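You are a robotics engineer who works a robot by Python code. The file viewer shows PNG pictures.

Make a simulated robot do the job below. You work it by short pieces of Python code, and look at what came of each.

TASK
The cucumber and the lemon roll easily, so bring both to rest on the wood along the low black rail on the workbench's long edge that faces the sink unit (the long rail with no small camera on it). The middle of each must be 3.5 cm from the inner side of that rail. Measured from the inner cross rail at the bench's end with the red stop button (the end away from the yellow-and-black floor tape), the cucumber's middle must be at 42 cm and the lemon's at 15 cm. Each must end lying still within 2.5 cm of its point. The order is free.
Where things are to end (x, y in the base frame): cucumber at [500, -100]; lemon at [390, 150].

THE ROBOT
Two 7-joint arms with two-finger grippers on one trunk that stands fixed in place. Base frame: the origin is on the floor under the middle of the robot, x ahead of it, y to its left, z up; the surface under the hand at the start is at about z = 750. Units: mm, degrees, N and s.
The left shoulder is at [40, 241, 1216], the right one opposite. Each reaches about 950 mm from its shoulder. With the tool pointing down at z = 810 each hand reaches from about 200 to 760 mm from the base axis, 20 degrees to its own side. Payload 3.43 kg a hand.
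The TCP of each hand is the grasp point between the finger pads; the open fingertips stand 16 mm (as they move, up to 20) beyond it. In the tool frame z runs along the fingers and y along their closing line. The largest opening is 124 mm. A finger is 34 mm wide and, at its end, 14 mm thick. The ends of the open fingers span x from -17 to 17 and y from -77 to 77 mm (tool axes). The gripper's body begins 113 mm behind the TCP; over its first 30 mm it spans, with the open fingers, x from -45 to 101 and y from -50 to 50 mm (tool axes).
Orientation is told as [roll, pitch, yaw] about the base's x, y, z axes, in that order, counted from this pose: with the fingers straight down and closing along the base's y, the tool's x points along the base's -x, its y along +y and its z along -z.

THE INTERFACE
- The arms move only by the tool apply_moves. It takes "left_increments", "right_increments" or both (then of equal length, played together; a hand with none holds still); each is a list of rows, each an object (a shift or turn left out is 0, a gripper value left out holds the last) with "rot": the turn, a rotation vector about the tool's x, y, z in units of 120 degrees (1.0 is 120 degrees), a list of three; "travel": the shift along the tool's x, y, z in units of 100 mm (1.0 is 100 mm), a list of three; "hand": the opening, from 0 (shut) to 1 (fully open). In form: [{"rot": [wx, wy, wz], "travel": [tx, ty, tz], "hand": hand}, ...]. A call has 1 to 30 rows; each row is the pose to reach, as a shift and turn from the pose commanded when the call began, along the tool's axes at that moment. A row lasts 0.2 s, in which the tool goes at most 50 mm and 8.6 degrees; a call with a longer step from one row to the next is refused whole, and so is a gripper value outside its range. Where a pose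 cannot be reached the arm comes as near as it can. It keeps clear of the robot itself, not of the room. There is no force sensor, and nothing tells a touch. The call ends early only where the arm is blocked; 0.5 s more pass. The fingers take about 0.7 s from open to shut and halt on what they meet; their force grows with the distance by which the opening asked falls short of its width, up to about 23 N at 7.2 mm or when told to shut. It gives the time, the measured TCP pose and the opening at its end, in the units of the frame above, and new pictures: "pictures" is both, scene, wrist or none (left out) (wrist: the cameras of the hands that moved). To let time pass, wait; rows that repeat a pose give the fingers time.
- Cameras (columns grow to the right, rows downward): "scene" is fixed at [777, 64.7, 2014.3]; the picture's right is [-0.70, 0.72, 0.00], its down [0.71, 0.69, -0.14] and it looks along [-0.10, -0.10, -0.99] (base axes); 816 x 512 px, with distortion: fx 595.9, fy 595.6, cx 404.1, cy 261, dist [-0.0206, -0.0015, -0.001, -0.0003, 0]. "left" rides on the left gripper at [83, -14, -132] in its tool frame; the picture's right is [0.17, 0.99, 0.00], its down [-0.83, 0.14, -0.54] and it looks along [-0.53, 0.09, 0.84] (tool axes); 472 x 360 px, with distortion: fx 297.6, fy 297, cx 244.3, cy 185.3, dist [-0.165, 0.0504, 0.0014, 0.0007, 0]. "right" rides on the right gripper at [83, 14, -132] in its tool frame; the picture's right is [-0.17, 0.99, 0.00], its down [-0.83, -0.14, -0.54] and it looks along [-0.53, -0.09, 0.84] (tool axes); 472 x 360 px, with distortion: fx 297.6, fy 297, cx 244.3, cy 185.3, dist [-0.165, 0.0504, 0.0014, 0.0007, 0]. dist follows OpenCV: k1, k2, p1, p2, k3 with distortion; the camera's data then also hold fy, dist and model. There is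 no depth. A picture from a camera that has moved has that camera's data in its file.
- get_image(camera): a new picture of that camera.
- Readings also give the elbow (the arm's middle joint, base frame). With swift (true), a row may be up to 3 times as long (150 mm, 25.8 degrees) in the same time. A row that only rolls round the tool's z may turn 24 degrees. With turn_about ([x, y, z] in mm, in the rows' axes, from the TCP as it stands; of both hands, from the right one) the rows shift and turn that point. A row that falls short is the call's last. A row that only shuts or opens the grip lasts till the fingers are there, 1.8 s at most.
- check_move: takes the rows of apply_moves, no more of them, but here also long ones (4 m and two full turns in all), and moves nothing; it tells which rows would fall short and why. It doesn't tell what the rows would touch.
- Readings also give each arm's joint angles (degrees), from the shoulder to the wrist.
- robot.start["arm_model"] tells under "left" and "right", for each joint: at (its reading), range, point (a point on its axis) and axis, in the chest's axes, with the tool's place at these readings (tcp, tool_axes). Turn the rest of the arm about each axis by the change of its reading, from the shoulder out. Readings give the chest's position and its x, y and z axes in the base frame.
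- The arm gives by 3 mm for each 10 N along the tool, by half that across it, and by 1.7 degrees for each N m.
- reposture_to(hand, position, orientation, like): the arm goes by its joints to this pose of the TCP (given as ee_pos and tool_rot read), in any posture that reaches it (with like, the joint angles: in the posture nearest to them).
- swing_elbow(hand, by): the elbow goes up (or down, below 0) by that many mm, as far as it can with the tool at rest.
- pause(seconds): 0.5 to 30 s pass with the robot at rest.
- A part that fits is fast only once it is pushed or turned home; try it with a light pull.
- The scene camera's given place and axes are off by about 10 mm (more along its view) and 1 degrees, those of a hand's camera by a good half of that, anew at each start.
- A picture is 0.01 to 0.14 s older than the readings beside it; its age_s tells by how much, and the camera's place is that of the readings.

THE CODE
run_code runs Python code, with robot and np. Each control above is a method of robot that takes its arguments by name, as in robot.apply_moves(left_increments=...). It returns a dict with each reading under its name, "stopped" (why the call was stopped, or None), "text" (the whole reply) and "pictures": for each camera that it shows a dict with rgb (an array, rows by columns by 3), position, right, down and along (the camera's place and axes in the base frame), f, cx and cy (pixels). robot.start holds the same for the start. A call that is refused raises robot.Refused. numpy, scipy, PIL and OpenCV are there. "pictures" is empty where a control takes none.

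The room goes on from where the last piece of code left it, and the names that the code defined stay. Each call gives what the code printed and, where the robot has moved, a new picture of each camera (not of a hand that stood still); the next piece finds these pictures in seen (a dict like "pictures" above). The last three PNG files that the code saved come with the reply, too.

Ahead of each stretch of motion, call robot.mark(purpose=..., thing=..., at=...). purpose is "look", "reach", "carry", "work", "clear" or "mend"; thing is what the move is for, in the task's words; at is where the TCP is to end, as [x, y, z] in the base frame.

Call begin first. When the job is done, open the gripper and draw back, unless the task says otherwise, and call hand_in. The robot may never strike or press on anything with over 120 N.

Request:
begin()

```text
The code runs in /workdir/runs/start0.
time: 0.0
left_ee_pos: [382.1, 166.7, 1073.5]
left_tool_rot: [-0.1, 0.1, 5.4]
left_gripper_width: 124.1
left_joint angles: [96.6, 46.8, -78.2, 128.0, -119.6, 124.5, -135.2]
left_elbow: [310.2, 486.5, 1255.7]
right_ee_pos: [545.2, -156.5, 996.7]
right_tool_rot: [0.1, 0.0, 5.3]
right_gripper_width: 124.1
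right_joint angles: [94.4, 36.0, -91.9, 96.6, 129.1, -109.9, 90.8]
right_elbow: [352.4, -430.1, 1239.8]
chest position: [0.2, -1.9, 1214.9]
chest axes: [[1.0, 0.0, 0.0], [0.0, 1.0, 0.0], [0.0, 0.0, 1.0]]
at 0 s; pictures: scene, right, left
```

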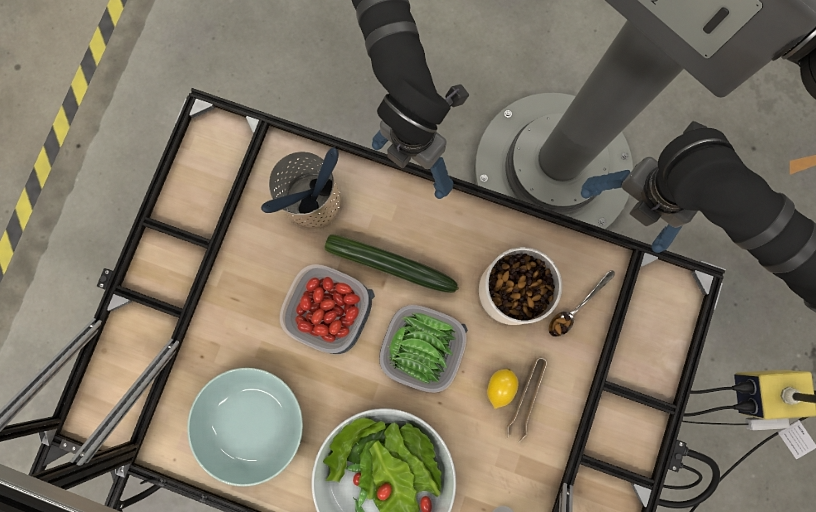

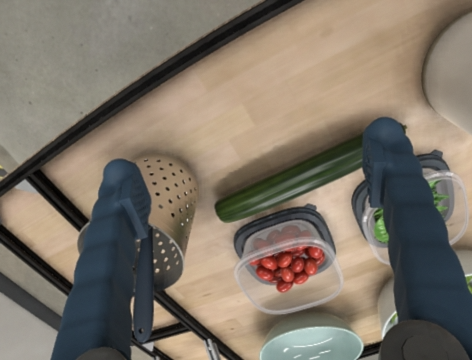

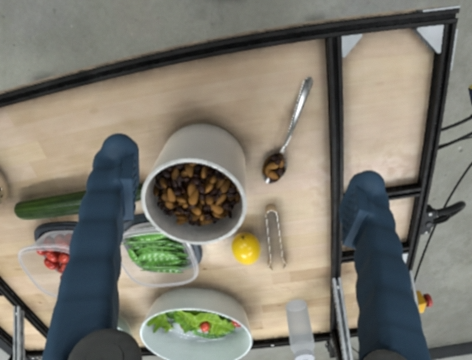

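```python
from PIL import Image
import cv2
S=robot.start
print(S.keys())
for k,v in S['pictures'].items():
    print(k,{a:b for a,b in v.items() if a!='rgb'})
print(S['arm_model'])
im=S['pictures']['scene']['rgb']
Image.fromarray(im).resize((1632,1024),Image.BICUBIC).save('s.png')
for k in ['left','right']:
    Image.fromarray(S['pictures'][k]['rgb']).resize((472*3,360*3),Image.BICUBIC).save(k+'.png')
```

```text
dict_keys(['stopped', 'text', 'time', 'left_ee_pos', 'left_tool_rot', 'left_gripper_width', 'left_joint angles', 'left_elbow', 'right_ee_pos', 'right_tool_rot', 'right_gripper_width', 'right_joint angles', 'right_elbow', 'chest position', 'chest axes', 'pictures', 'arm_model'])
scene {'position': array([ 777. ,   64.7, 2014.3]), 'right': array([-0.6989,  0.7152,  0.    ]), 'down': array([ 0.7078,  0.6917, -0.1435]), 'along': array([-0.1026, -0.1003, -0.9897]), 'f': 595.9, 'cx': 404.1, 'cy': 261.0, 'fy': 595.6, 'dist': array([-0.0206, -0.0015, -0.001 , -0.0003,  0.    ]), 'model': 'radial', 'age_s': 0.108}
right {'position': array([ 460.2, -150.7, 1129.6]), 'right': array([ 0.0745,  0.9972, -0.0011]), 'down': array([ 0.8402, -0.0622,  0.5388]), 'along': array([ 0.5372, -0.041 , -0.8424]), 'f': 297.6, 'cx': 244.3, 'cy': 185.3, 'fy': 297.0, 'dist': array([-0.165 ,  0.0504,  0.0014,  0.0007,  0.    ]), 'model': 'radial', 'age_s': 0.105}
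left {'position': array([ 300.2,  144.6, 1205.6]), 'right': array([-0.2582,  0.9661, -0.001 ]), 'down': array([0.8131, 0.2179, 0.5399]), 'along': array([ 0.5218,  0.1386, -0.8418]), 'f': 297.6, 'cx': 244.3, 'cy': 185.3, 'fy': 297.0, 'dist': array([-0.165 ,  0.0504,  0.0014,  0.0007,  0.    ]), 'model': 'radial', 'age_s': 0.096}
{'left': {'at': [96.56, 46.79, -78.22, 127.98, -119.58, 124.52, -135.22], 'range': [[-66.0, 170.0], [-23.0, 147.0], [-147.0, 147.0], [2.0, 144.0], [-164.0, 164.0], [-164.0, 164.0], [-172.0, 172.0]], 'point': [[40.0, 168.3, 0.0], [40.0, 241.2, 0.0], [114.7, 321.3, 8.6], [310.6, 487.3, 37.5], [353.4, 388.3, 63.7], [381.0, 167.3, 103.5], [380.9, 167.2, 48.5]], 'axis': [[0.0, -1.0, 0.0], [-0.1142, 0.0, 0.9935], [-0.6802, -0.7288, -0.0782], [0.2596, -0.1397, -0.9555], [-0.1217, 0.9769, -0.1759], [0.5496, 0.6703, 0.4987], [0.001, 0.0014, 1.0]], 'slides': [False, False, False, False, False, False, False], 'tcp': [380.7, 167.0, -141.5], 'tool_axes': [[-0.9955, -0.0947, 0.0011], [-0.0947, 0.9955, -0.0013], [-0.001, -0.0014, -1.0]]}, 'right': {'at': [94.39, 36.0, -91.89, 96.61, 129.06, -109.86, 90.76], 'range': [[-66.0, 170.0], [-23.0, 147.0], [-147.0, 147.0], [2.0, 144.0], [-164.0, 164.0], [-164.0, 164.0], [-172.0, 172.0]], 'point': [[40.0, -168.4, 0.0], [40.0, -241.3, 0.0], [128.6, -305.8, 6.8], [353.8, -431.3, 23.1], [433.3, -353.9, 25.6], [544.5, -156.9, 26.7], [544.5, -156.8, -28.3]], 'axis': [[0.0, -1.0, 0.0], [0.0766, 0.0, -0.9971], [0.8067, -0.5878, 0.062], [-0.0572, 0.0267, 0.998], [0.4915, 0.8708, 0.0049], [0.8614, 0.091, -0.4998], [0.0004, 0.0001, -1.0]], 'slides': [False, False, False, False, False, False, False], 'tcp': [544.6, -156.8, -218.3], 'tool_axes': [[-0.9958, -0.0919, -0.0004], [-0.0919, 0.9958, 0.0001], [0.0004, 0.0001, -1.0]]}}
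at 0 s; pictures: s.png, left.png, right.png
```

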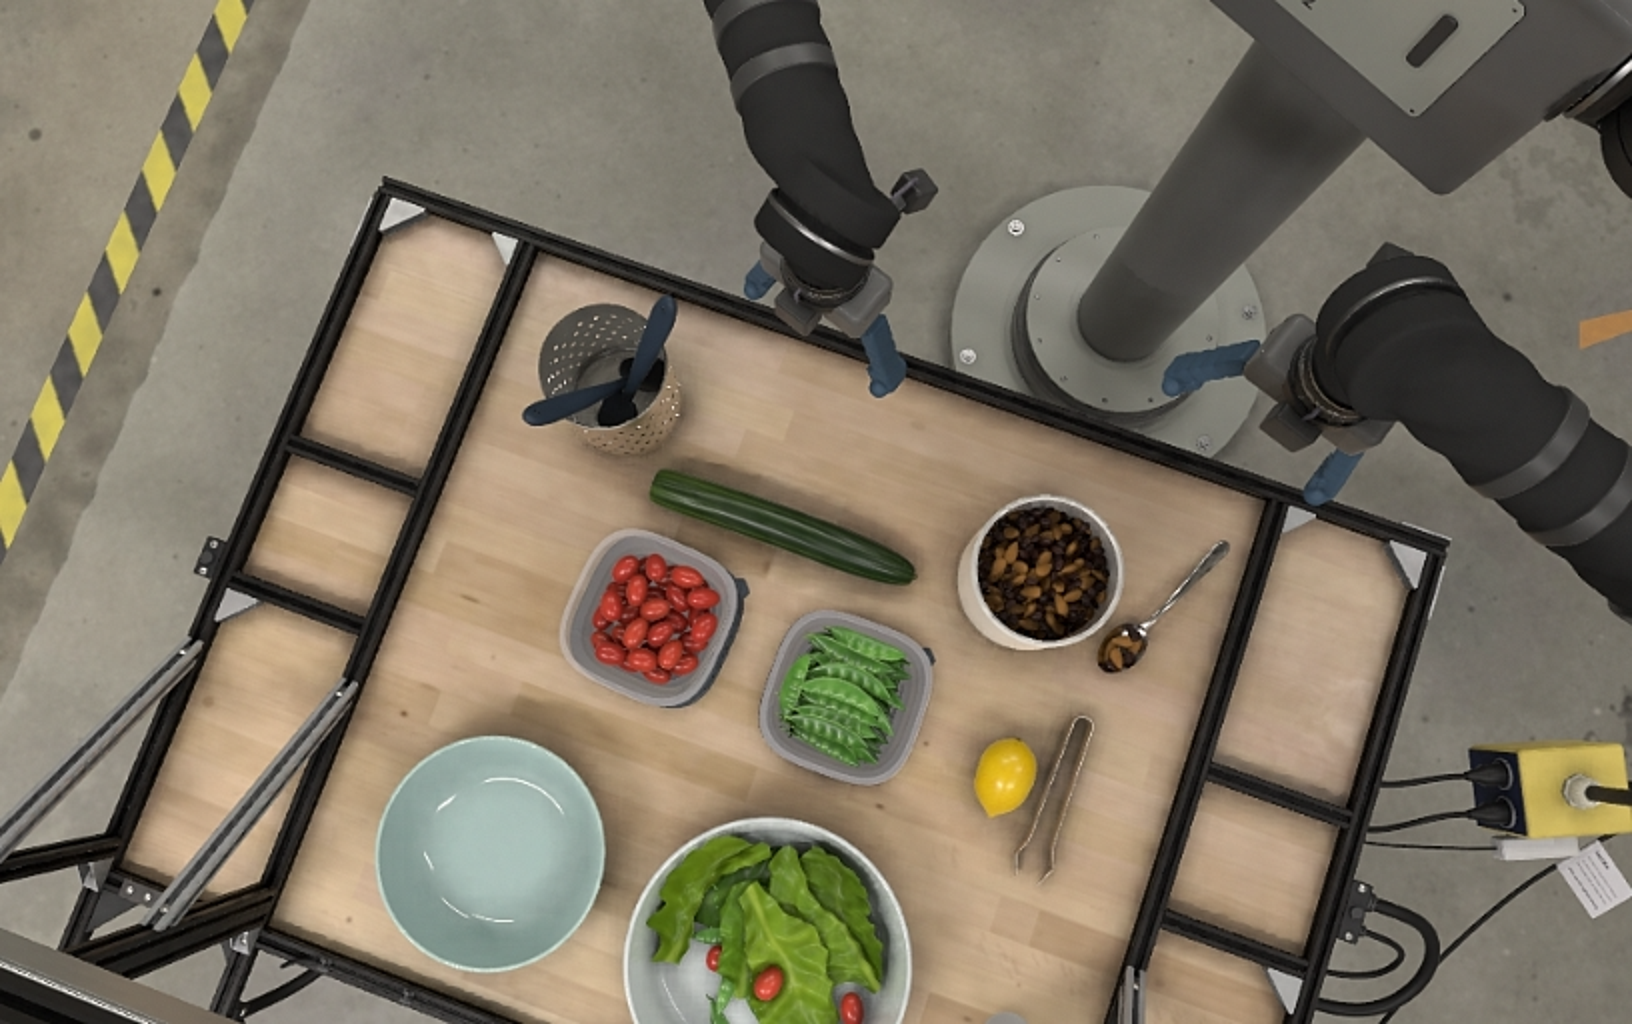

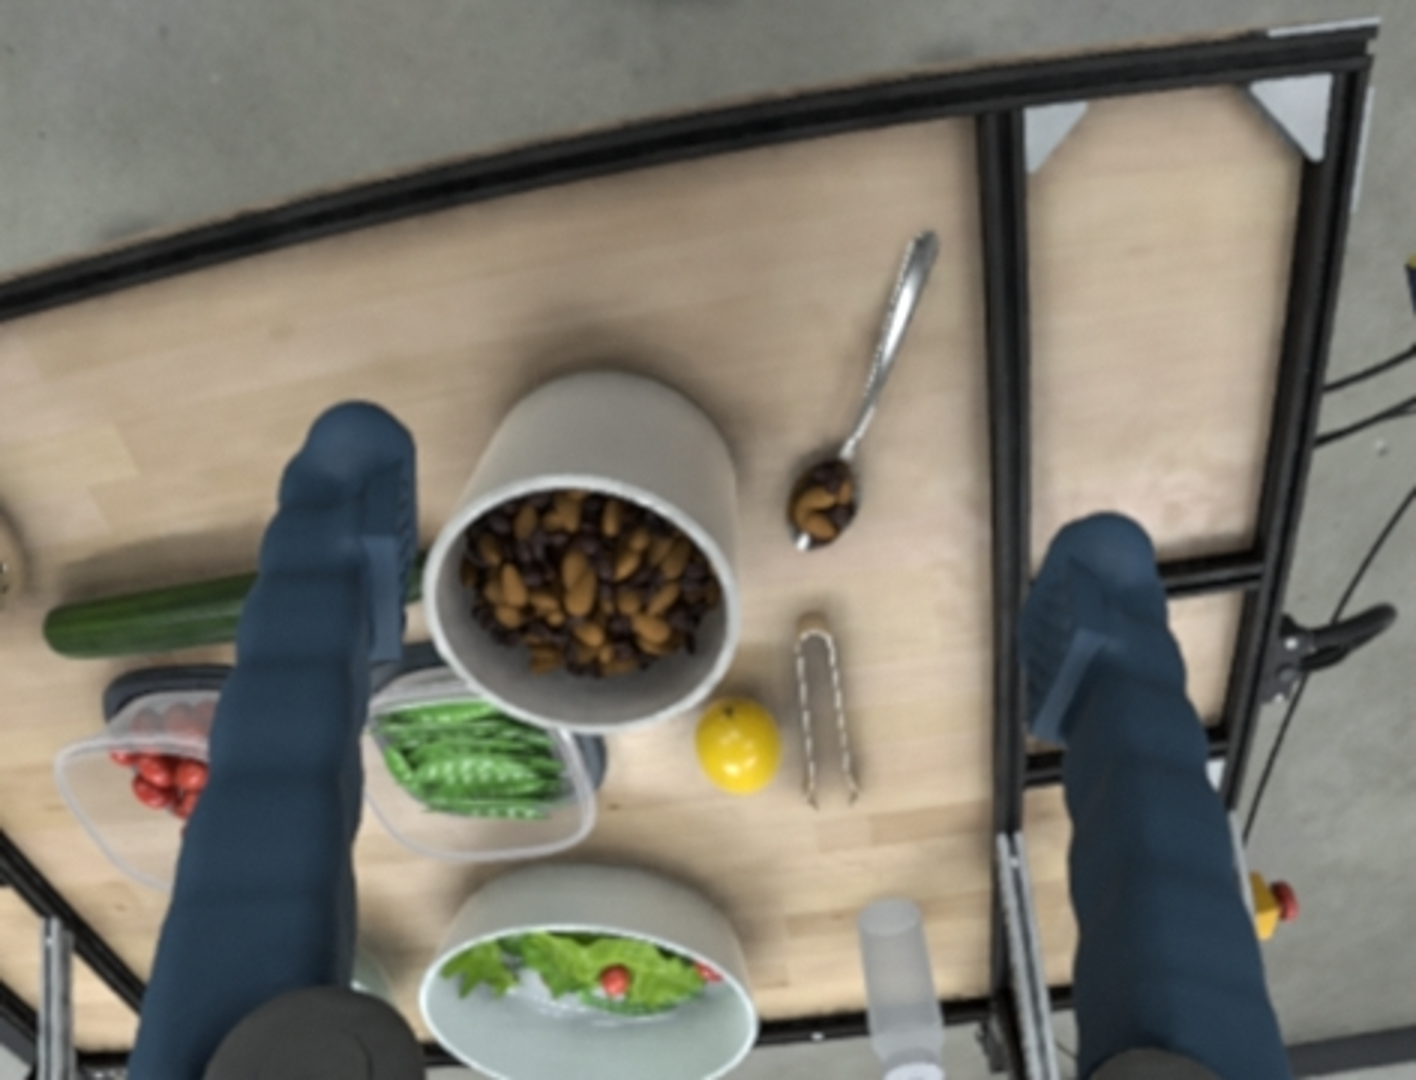

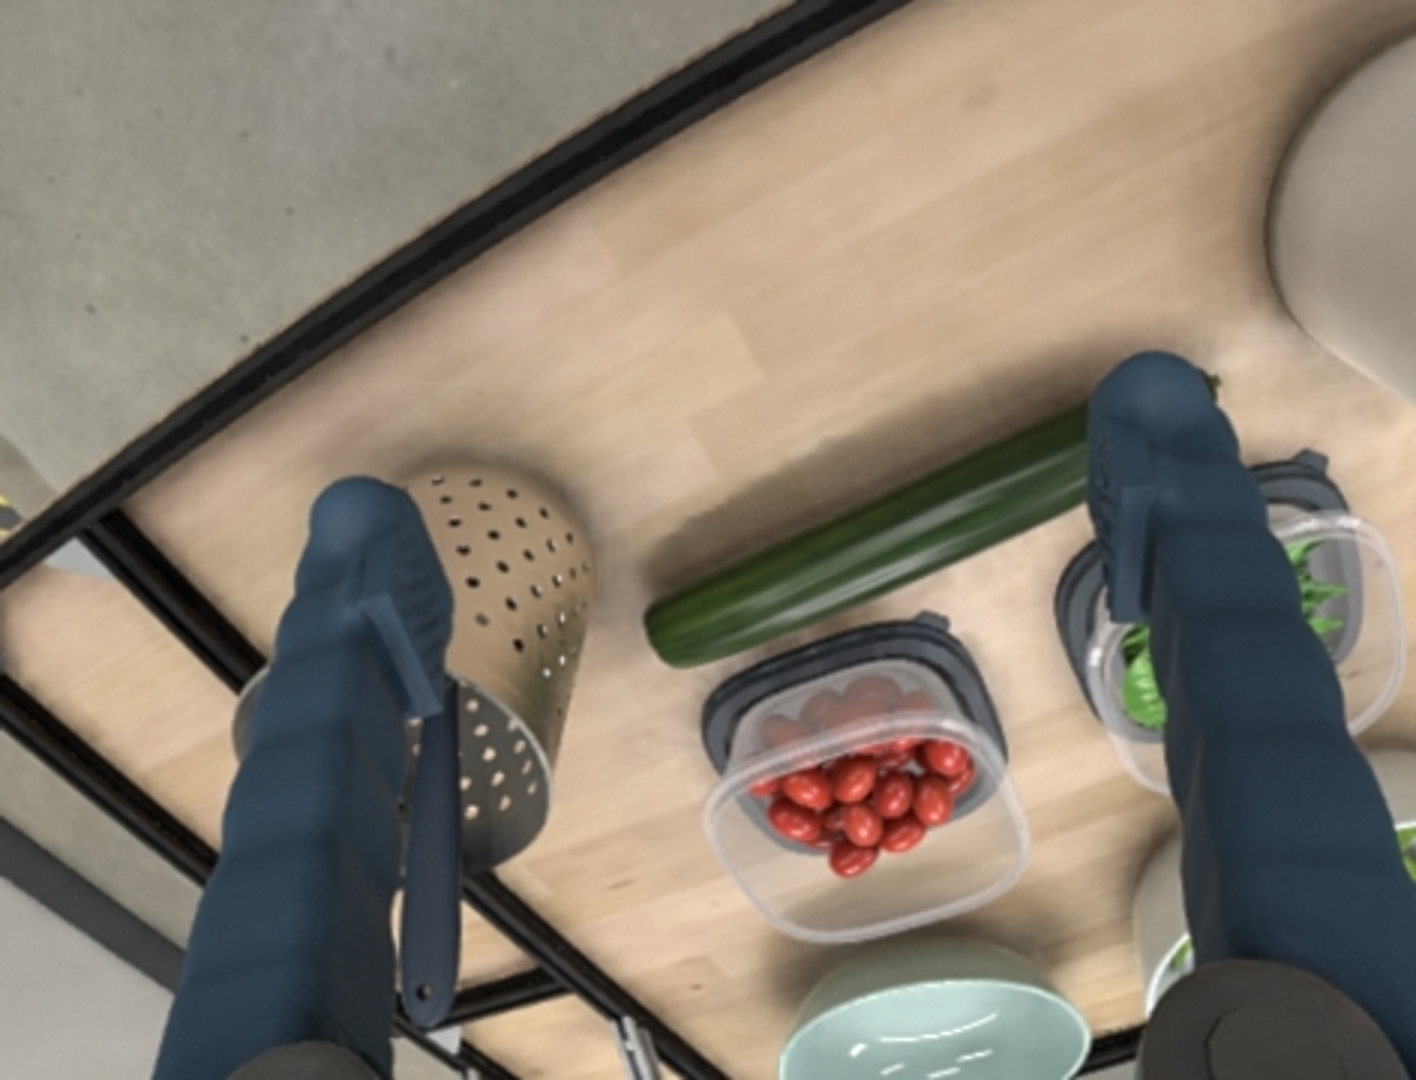

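```python
def ray(c,u,v):
    K=np.array([[c['f'],0,c['cx']],[0,c['fy'],c['cy']],[0,0,1.]])
    p=cv2.undistortPointsIter(np.array([[[u,v]]],float),K,np.array(c['dist']),None,None,(3,100,1e-9))[0,0]
    d=p[0]*np.array(c['right'])+p[1]*np.array(c['down'])+np.array(c['along'])
    return np.array(c['position']),d/np.linalg.norm(d)
def onz(c,u,v,z):
    o,d=ray(c,u,v); return o+d*(z-o[2])/d[2]
def proj(c,P):
    P=np.atleast_2d(np.array(P,float))
    R=np.array([c['right'],c['down'],c['along']])
    q=(P-np.array(c['position']))@R.T
    K=np.array([[c['f'],0,c['cx']],[0,c['fy'],c['cy']],[0,0,1.]])
    return cv2.projectPoints(q,np.zeros(3),np.zeros(3),K,np.array(c['dist']))[0][:,0]
def tri(obs):
    A=np.zeros((3,3));b=np.zeros(3);rs=[]
    for c,u,v in obs:
        o,d=ray(c,u,v);M=np.eye(3)-np.outer(d,d);A+=M;b+=M@o;rs.append((o,M))
    p=np.linalg.solve(A,b)
    return p.round(1),[round(float(np.linalg.norm(M@(p-o))),1) for o,M in rs]
np.set_printoptions(suppress=True,precision=1)
P0=S['pictures'];cs,cl,cr=P0['scene'],P0['left'],P0['right']
def crop(c,box,sc,name):
    im=Image.fromarray(c['rgb']).crop(box); im=im.resize((im.width*sc,im.height*sc),Image.BICUBIC); im.save(name)
s=lambda u,v:(cs,(u+.5)/2-.5,(v+.5)/2-.5)
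l=lambda u,v:(cl,(u+.5)/3-.5,(v+.5)/3-.5)
r=lambda u,v:(cr,(u+.5)/3-.5,(v+.5)/3-.5)
print('lemon',tri([s(1005,776),l(738,745)]))
print('cuc end R',tri([s(653,486),l(45,630),r(655,635)]))
print('cuc end L',tri([s(915,576),r(1216,382)]))
print('corner left inner',tri([s(1264,499),l(975,116)]))
print('corner right inner',tri([s(539,249),r(125,505)]))
print('spoon end',tri([s(1225,544),l(929,233)]))
print('tongs top',tri([s(1083,717),l(815,630)]))
for z in (750,770):
  for n,p in dict(cornerL=s(1264,499),cornerR=s(539,249),cornerLl=l(975,116),cornerRr=r(125,505),lem=s(1005,776),leml=l(738,745),c1=s(653,486),c2=s(915,576)).items(): print(z,n,onz(*p,z))
print(proj(cs,[[500,-100,770],[390,150,775]])*2)
crop(cs,(300,200,620,460),5,'s.png')
```

```text
lemon (array([697.1, 258. , 789.7]), [5.0, 5.0])
cuc end R (array([ 733.4, -209. ,  778.6]), [4.6, 4.8, 5.3])
cuc end L (array([612.1,  56.2, 767.4]), [2.5, 2.5])
corner left inner (array([307.2, 256.5, 804.1]), [4.8, 4.8])
corner right inner (array([ 639.7, -483.6,  759. ]), [5.0, 5.0])
spoon end (array([363.4, 261.2, 783.2]), [5.6, 5.6])
tongs top (array([598.1, 277.1, 785.1]), [3.5, 3.5])
750 cornerL [284.5 270.  750. ]
750 cornerR [ 635.7 -492.1  750. ]
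750 cornerLl [309.4 266.1 750. ]
750 cornerRr [ 645.8 -486.1  750. ]
750 lem [694.  269.5 750. ]
750 leml [734.7 263.2 750. ]
750 c1 [ 734.7 -211.1  750. ]
750 c2 [608.   57.8 750. ]
770 cornerL [292.3 266.8 770. ]
770 cornerR [ 638.  -483.3  770. ]
770 cornerLl [309.  260.8 770. ]
770 cornerRr [ 636.1 -468.5  770. ]
770 lem [695.3 266.3 770. ]
770 leml [715.6 258.  770. ]
770 c1 [ 735.4 -206.7  770. ]
770 c2 [610.7  58.  770. ]
[[ 879.   399.3]
 [1121.8  486.9]]
at 0 s; pictures: s.png
```

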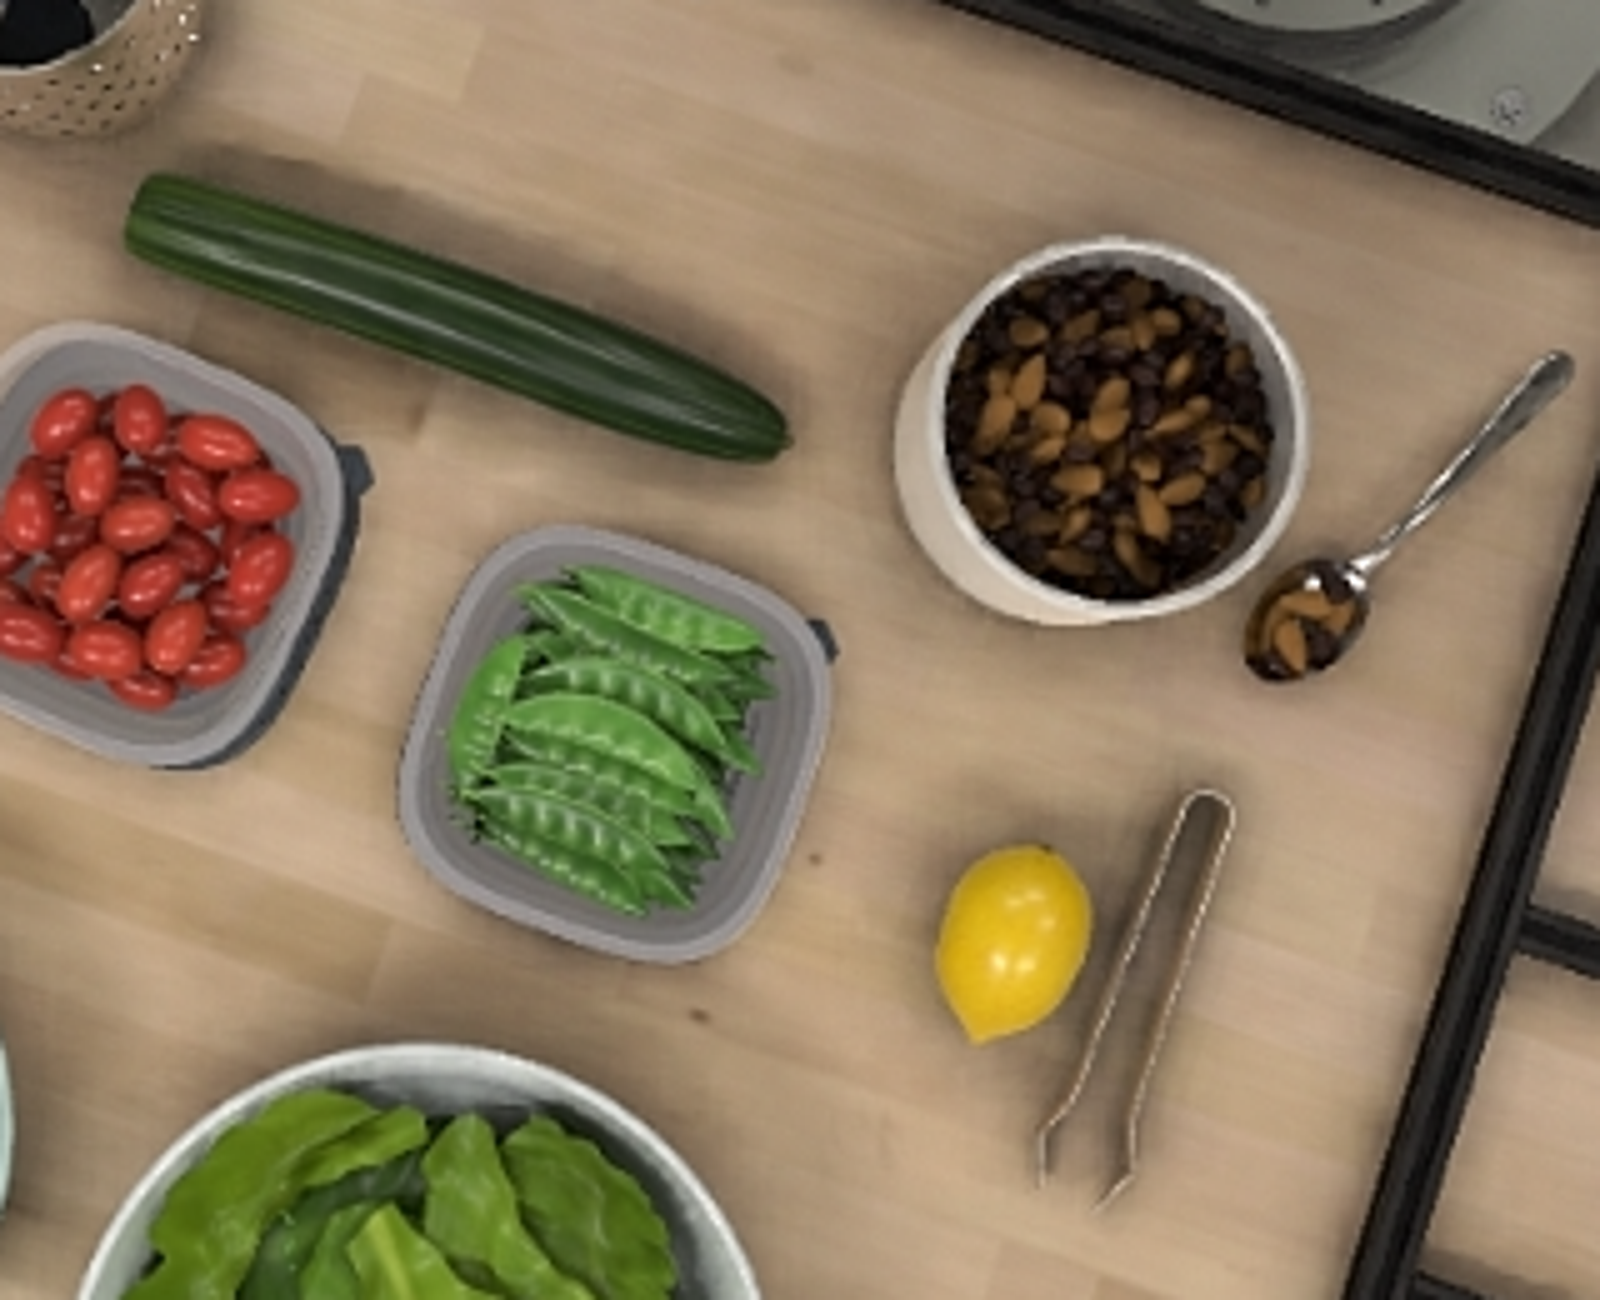

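```python
def ortho(c,z,x0=250,x1=900,y0=-520,y1=450,res=1.0):
    xs=np.arange(x0,x1,res);ys=np.arange(y0,y1,res)
    Y,X=np.meshgrid(ys,xs)
    P=np.stack([X.ravel(),Y.ravel(),np.full(X.size,z)],1).astype(float)
    R=np.array([c['right'],c['down'],c['along']])
    q=(P-np.array(c['position']))@R.T
    x=q[:,0]/q[:,2];y=q[:,1]/q[:,2];r2=x*x+y*y;k1,k2,p1,p2,k3=c['dist']
    f=1+k1*r2+k2*r2**2
    xd=x*f+2*p1*x*y+p2*(r2+2*x*x);yd=y*f+p1*(r2+2*y*y)+2*p2*x*y
    u=c['f']*xd+c['cx'];v=c['fy']*yd+c['cy'];u[q[:,2]<=0]=-1
    return cv2.remap(c['rgb'],u.reshape(X.shape).astype('f4'),v.reshape(X.shape).astype('f4'),cv2.INTER_CUBIC)
for n,c in (('os',cs),('ol',cl),('or',cr)):
    Image.fromarray(ortho(c,750,res=0.625)).save(n+'.png')
```

```text
at 0 s; pictures: os.png, ol.png, or.png
```

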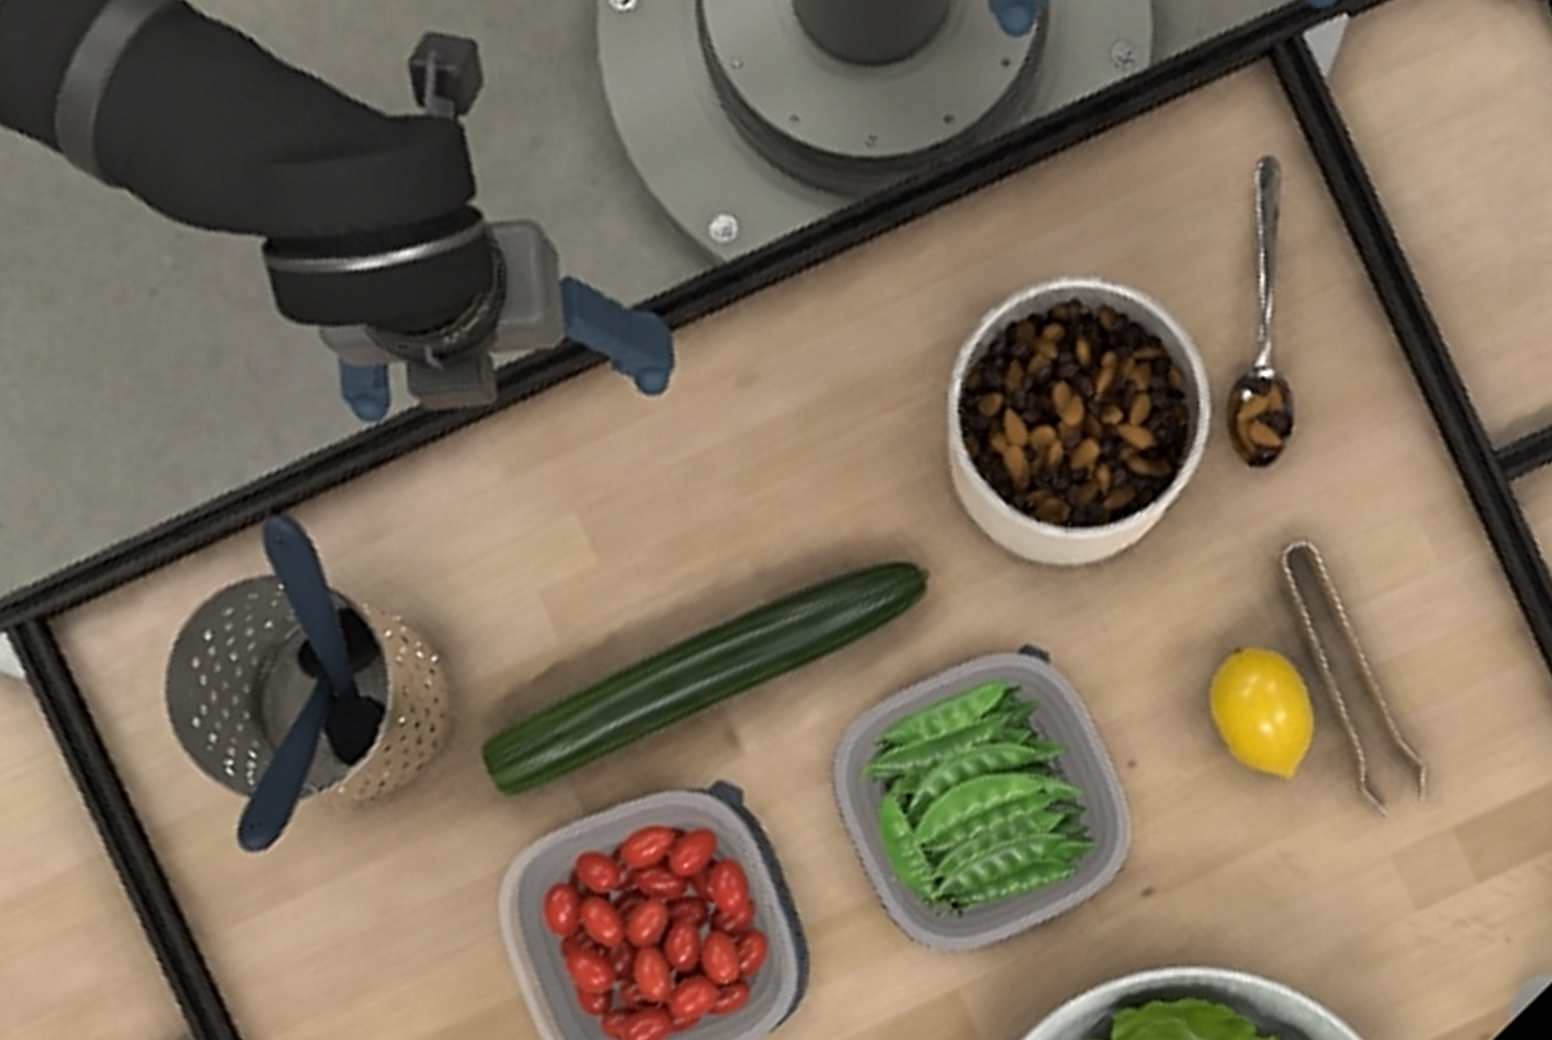

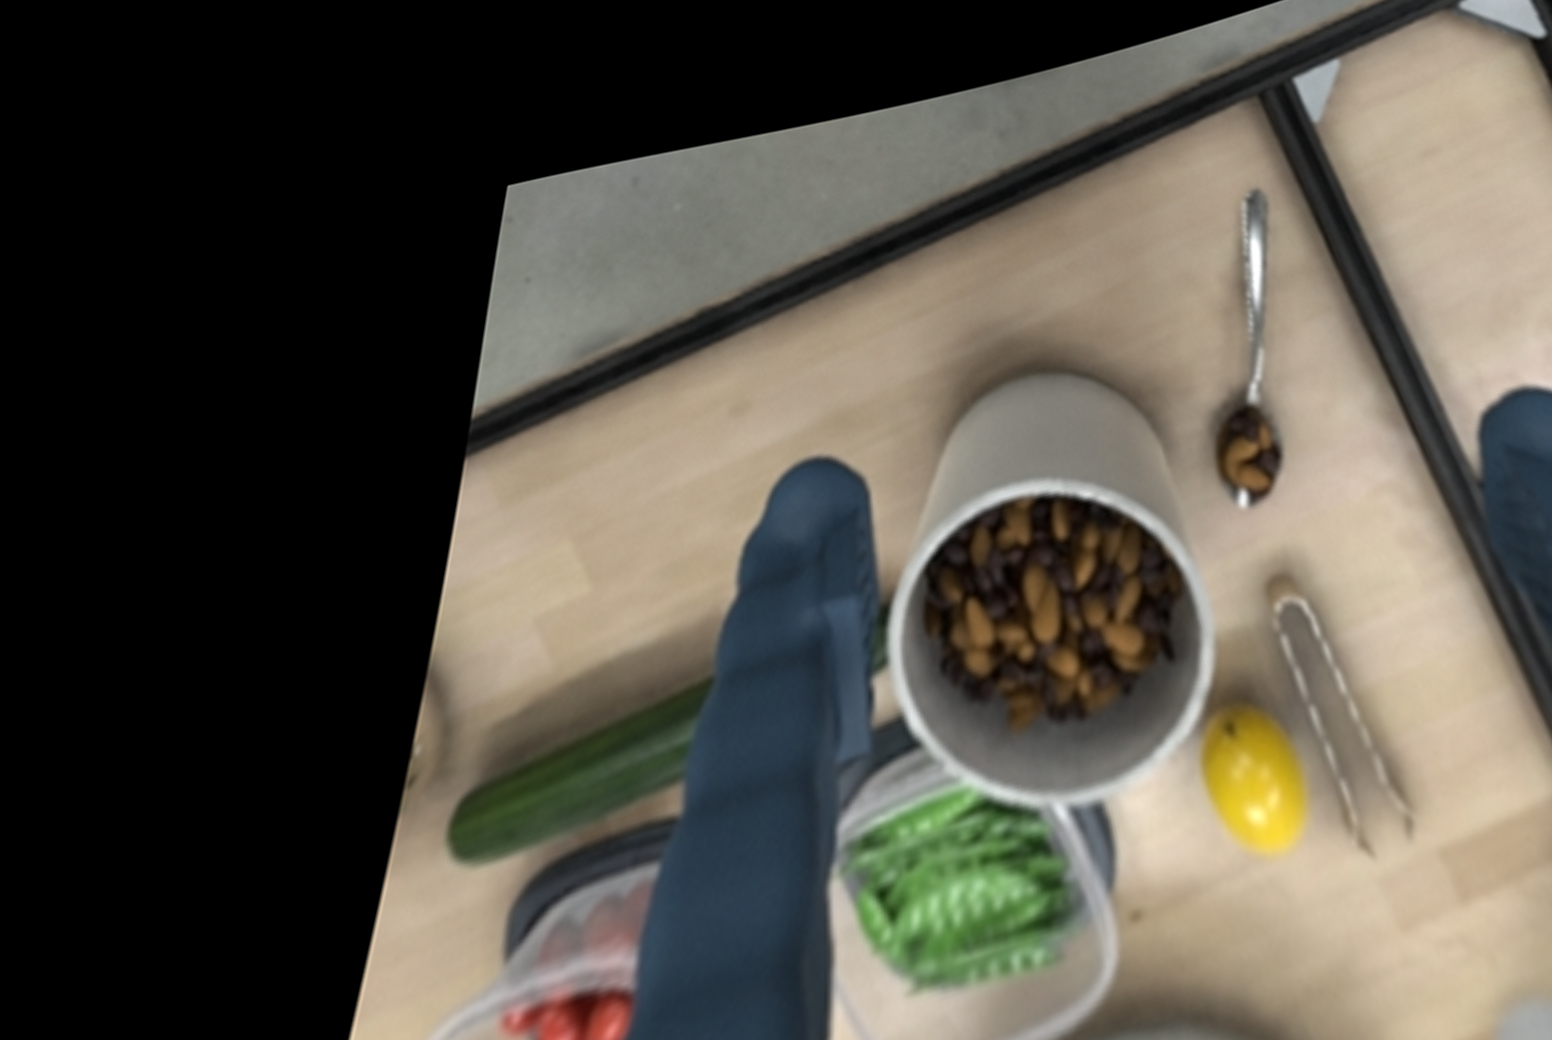

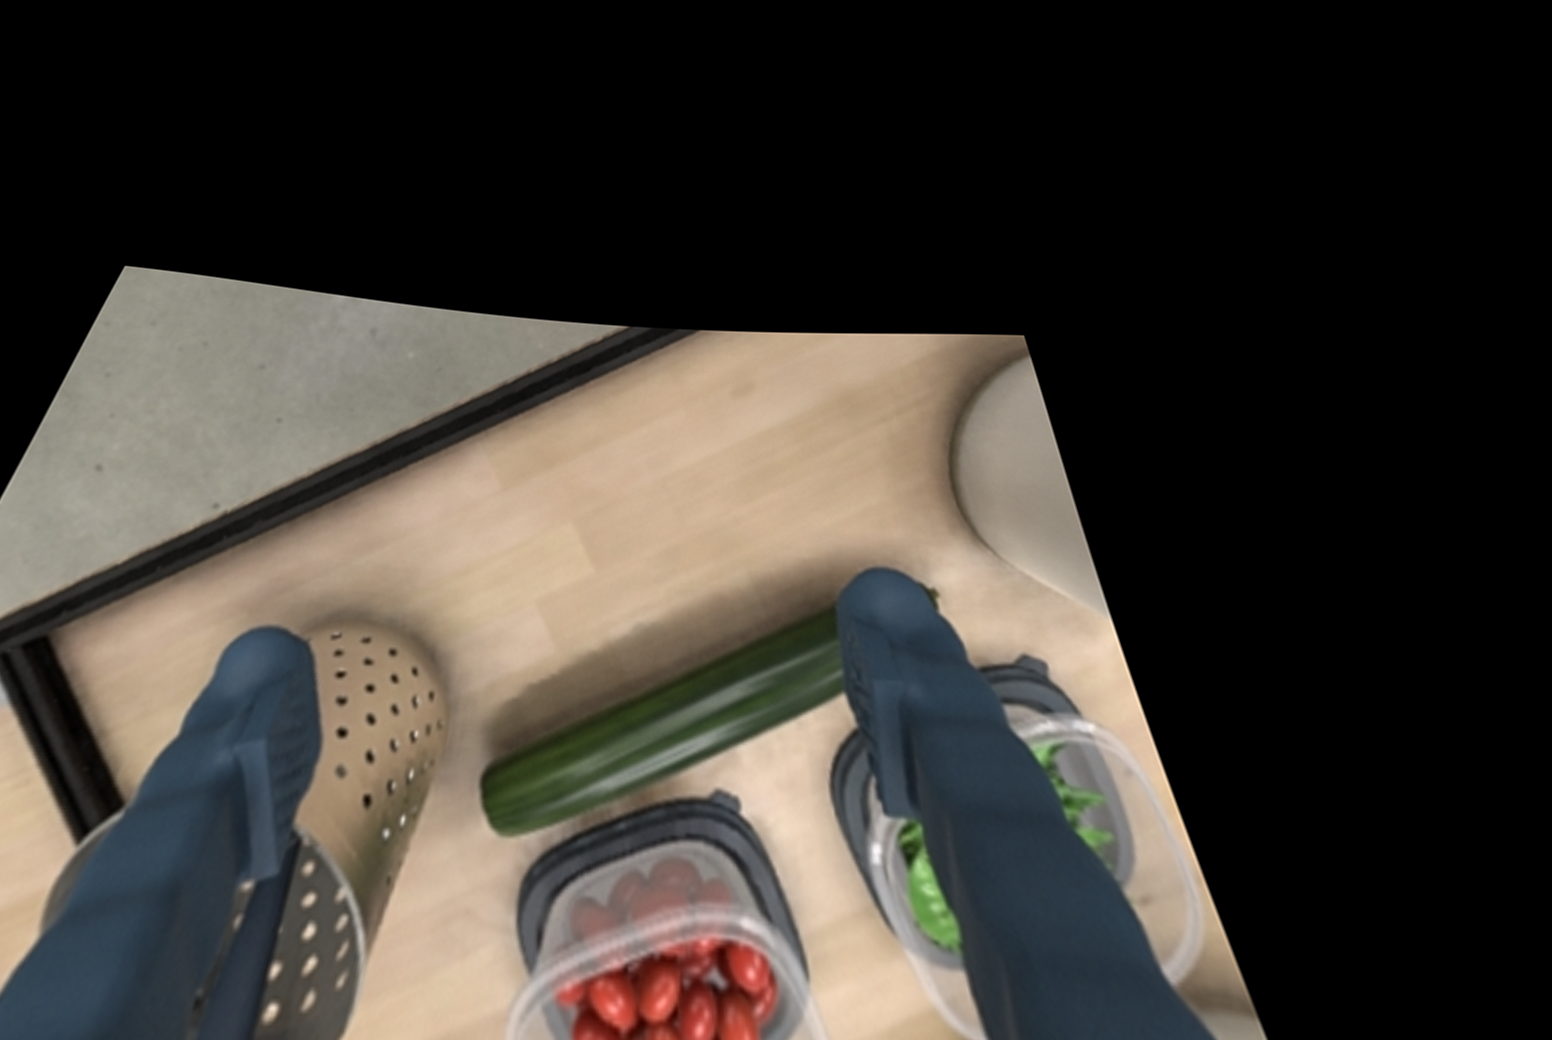

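```python
crop(cs,(360,110,480,210),10,'a.png')
crop(cs,(560,150,720,270),8,'b.png')
im=np.hstack([np.array(Image.fromarray(c['rgb']).crop(b).resize((720,720),Image.BICUBIC)) for c,b in ((cr,(80,140,170,230)),(cr,(340,100,430,190)))])
im2=np.hstack([np.array(Image.fromarray(c['rgb']).crop(b).resize((720,720),Image.BICUBIC)) for c,b in ((cl,(70,120,160,210)),(cl,(320,160,410,250)))])
Image.fromarray(np.clip((np.vstack([im,im2])/255.)**0.7*255,0,255).astype('u1')).save('c.png')
from scipy.spatial.transform import Rotation as Rot
R0=np.diag([-1.,1,-1])
def Rtool(rpy): return Rot.from_euler('xyz',rpy,degrees=True).as_matrix()@R0
for h,c in (('left',cl),('right',cr)):
    R=Rtool(S[h+'_tool_rot']);p=np.array(S[h+'_ee_pos'])
    tips=[p+R@np.array([0,y,14]) for y in (-69,69)]
    print(h,proj(cs,tips),proj(c,tips), R.T@(c['position']-p))
```

```text
left [[583.  191.3]
 [650.7 243.1]] [[124.  155. ]
 [357.9 188.9]] [  83.8  -14.5 -131.9]
right [[376.5 143.4]
 [436.4 190.2]] [[133.2 189. ]
 [366.  155.5]] [  84.1   13.9 -132.9]
at 0 s; pictures: a.png, b.png, c.png
```

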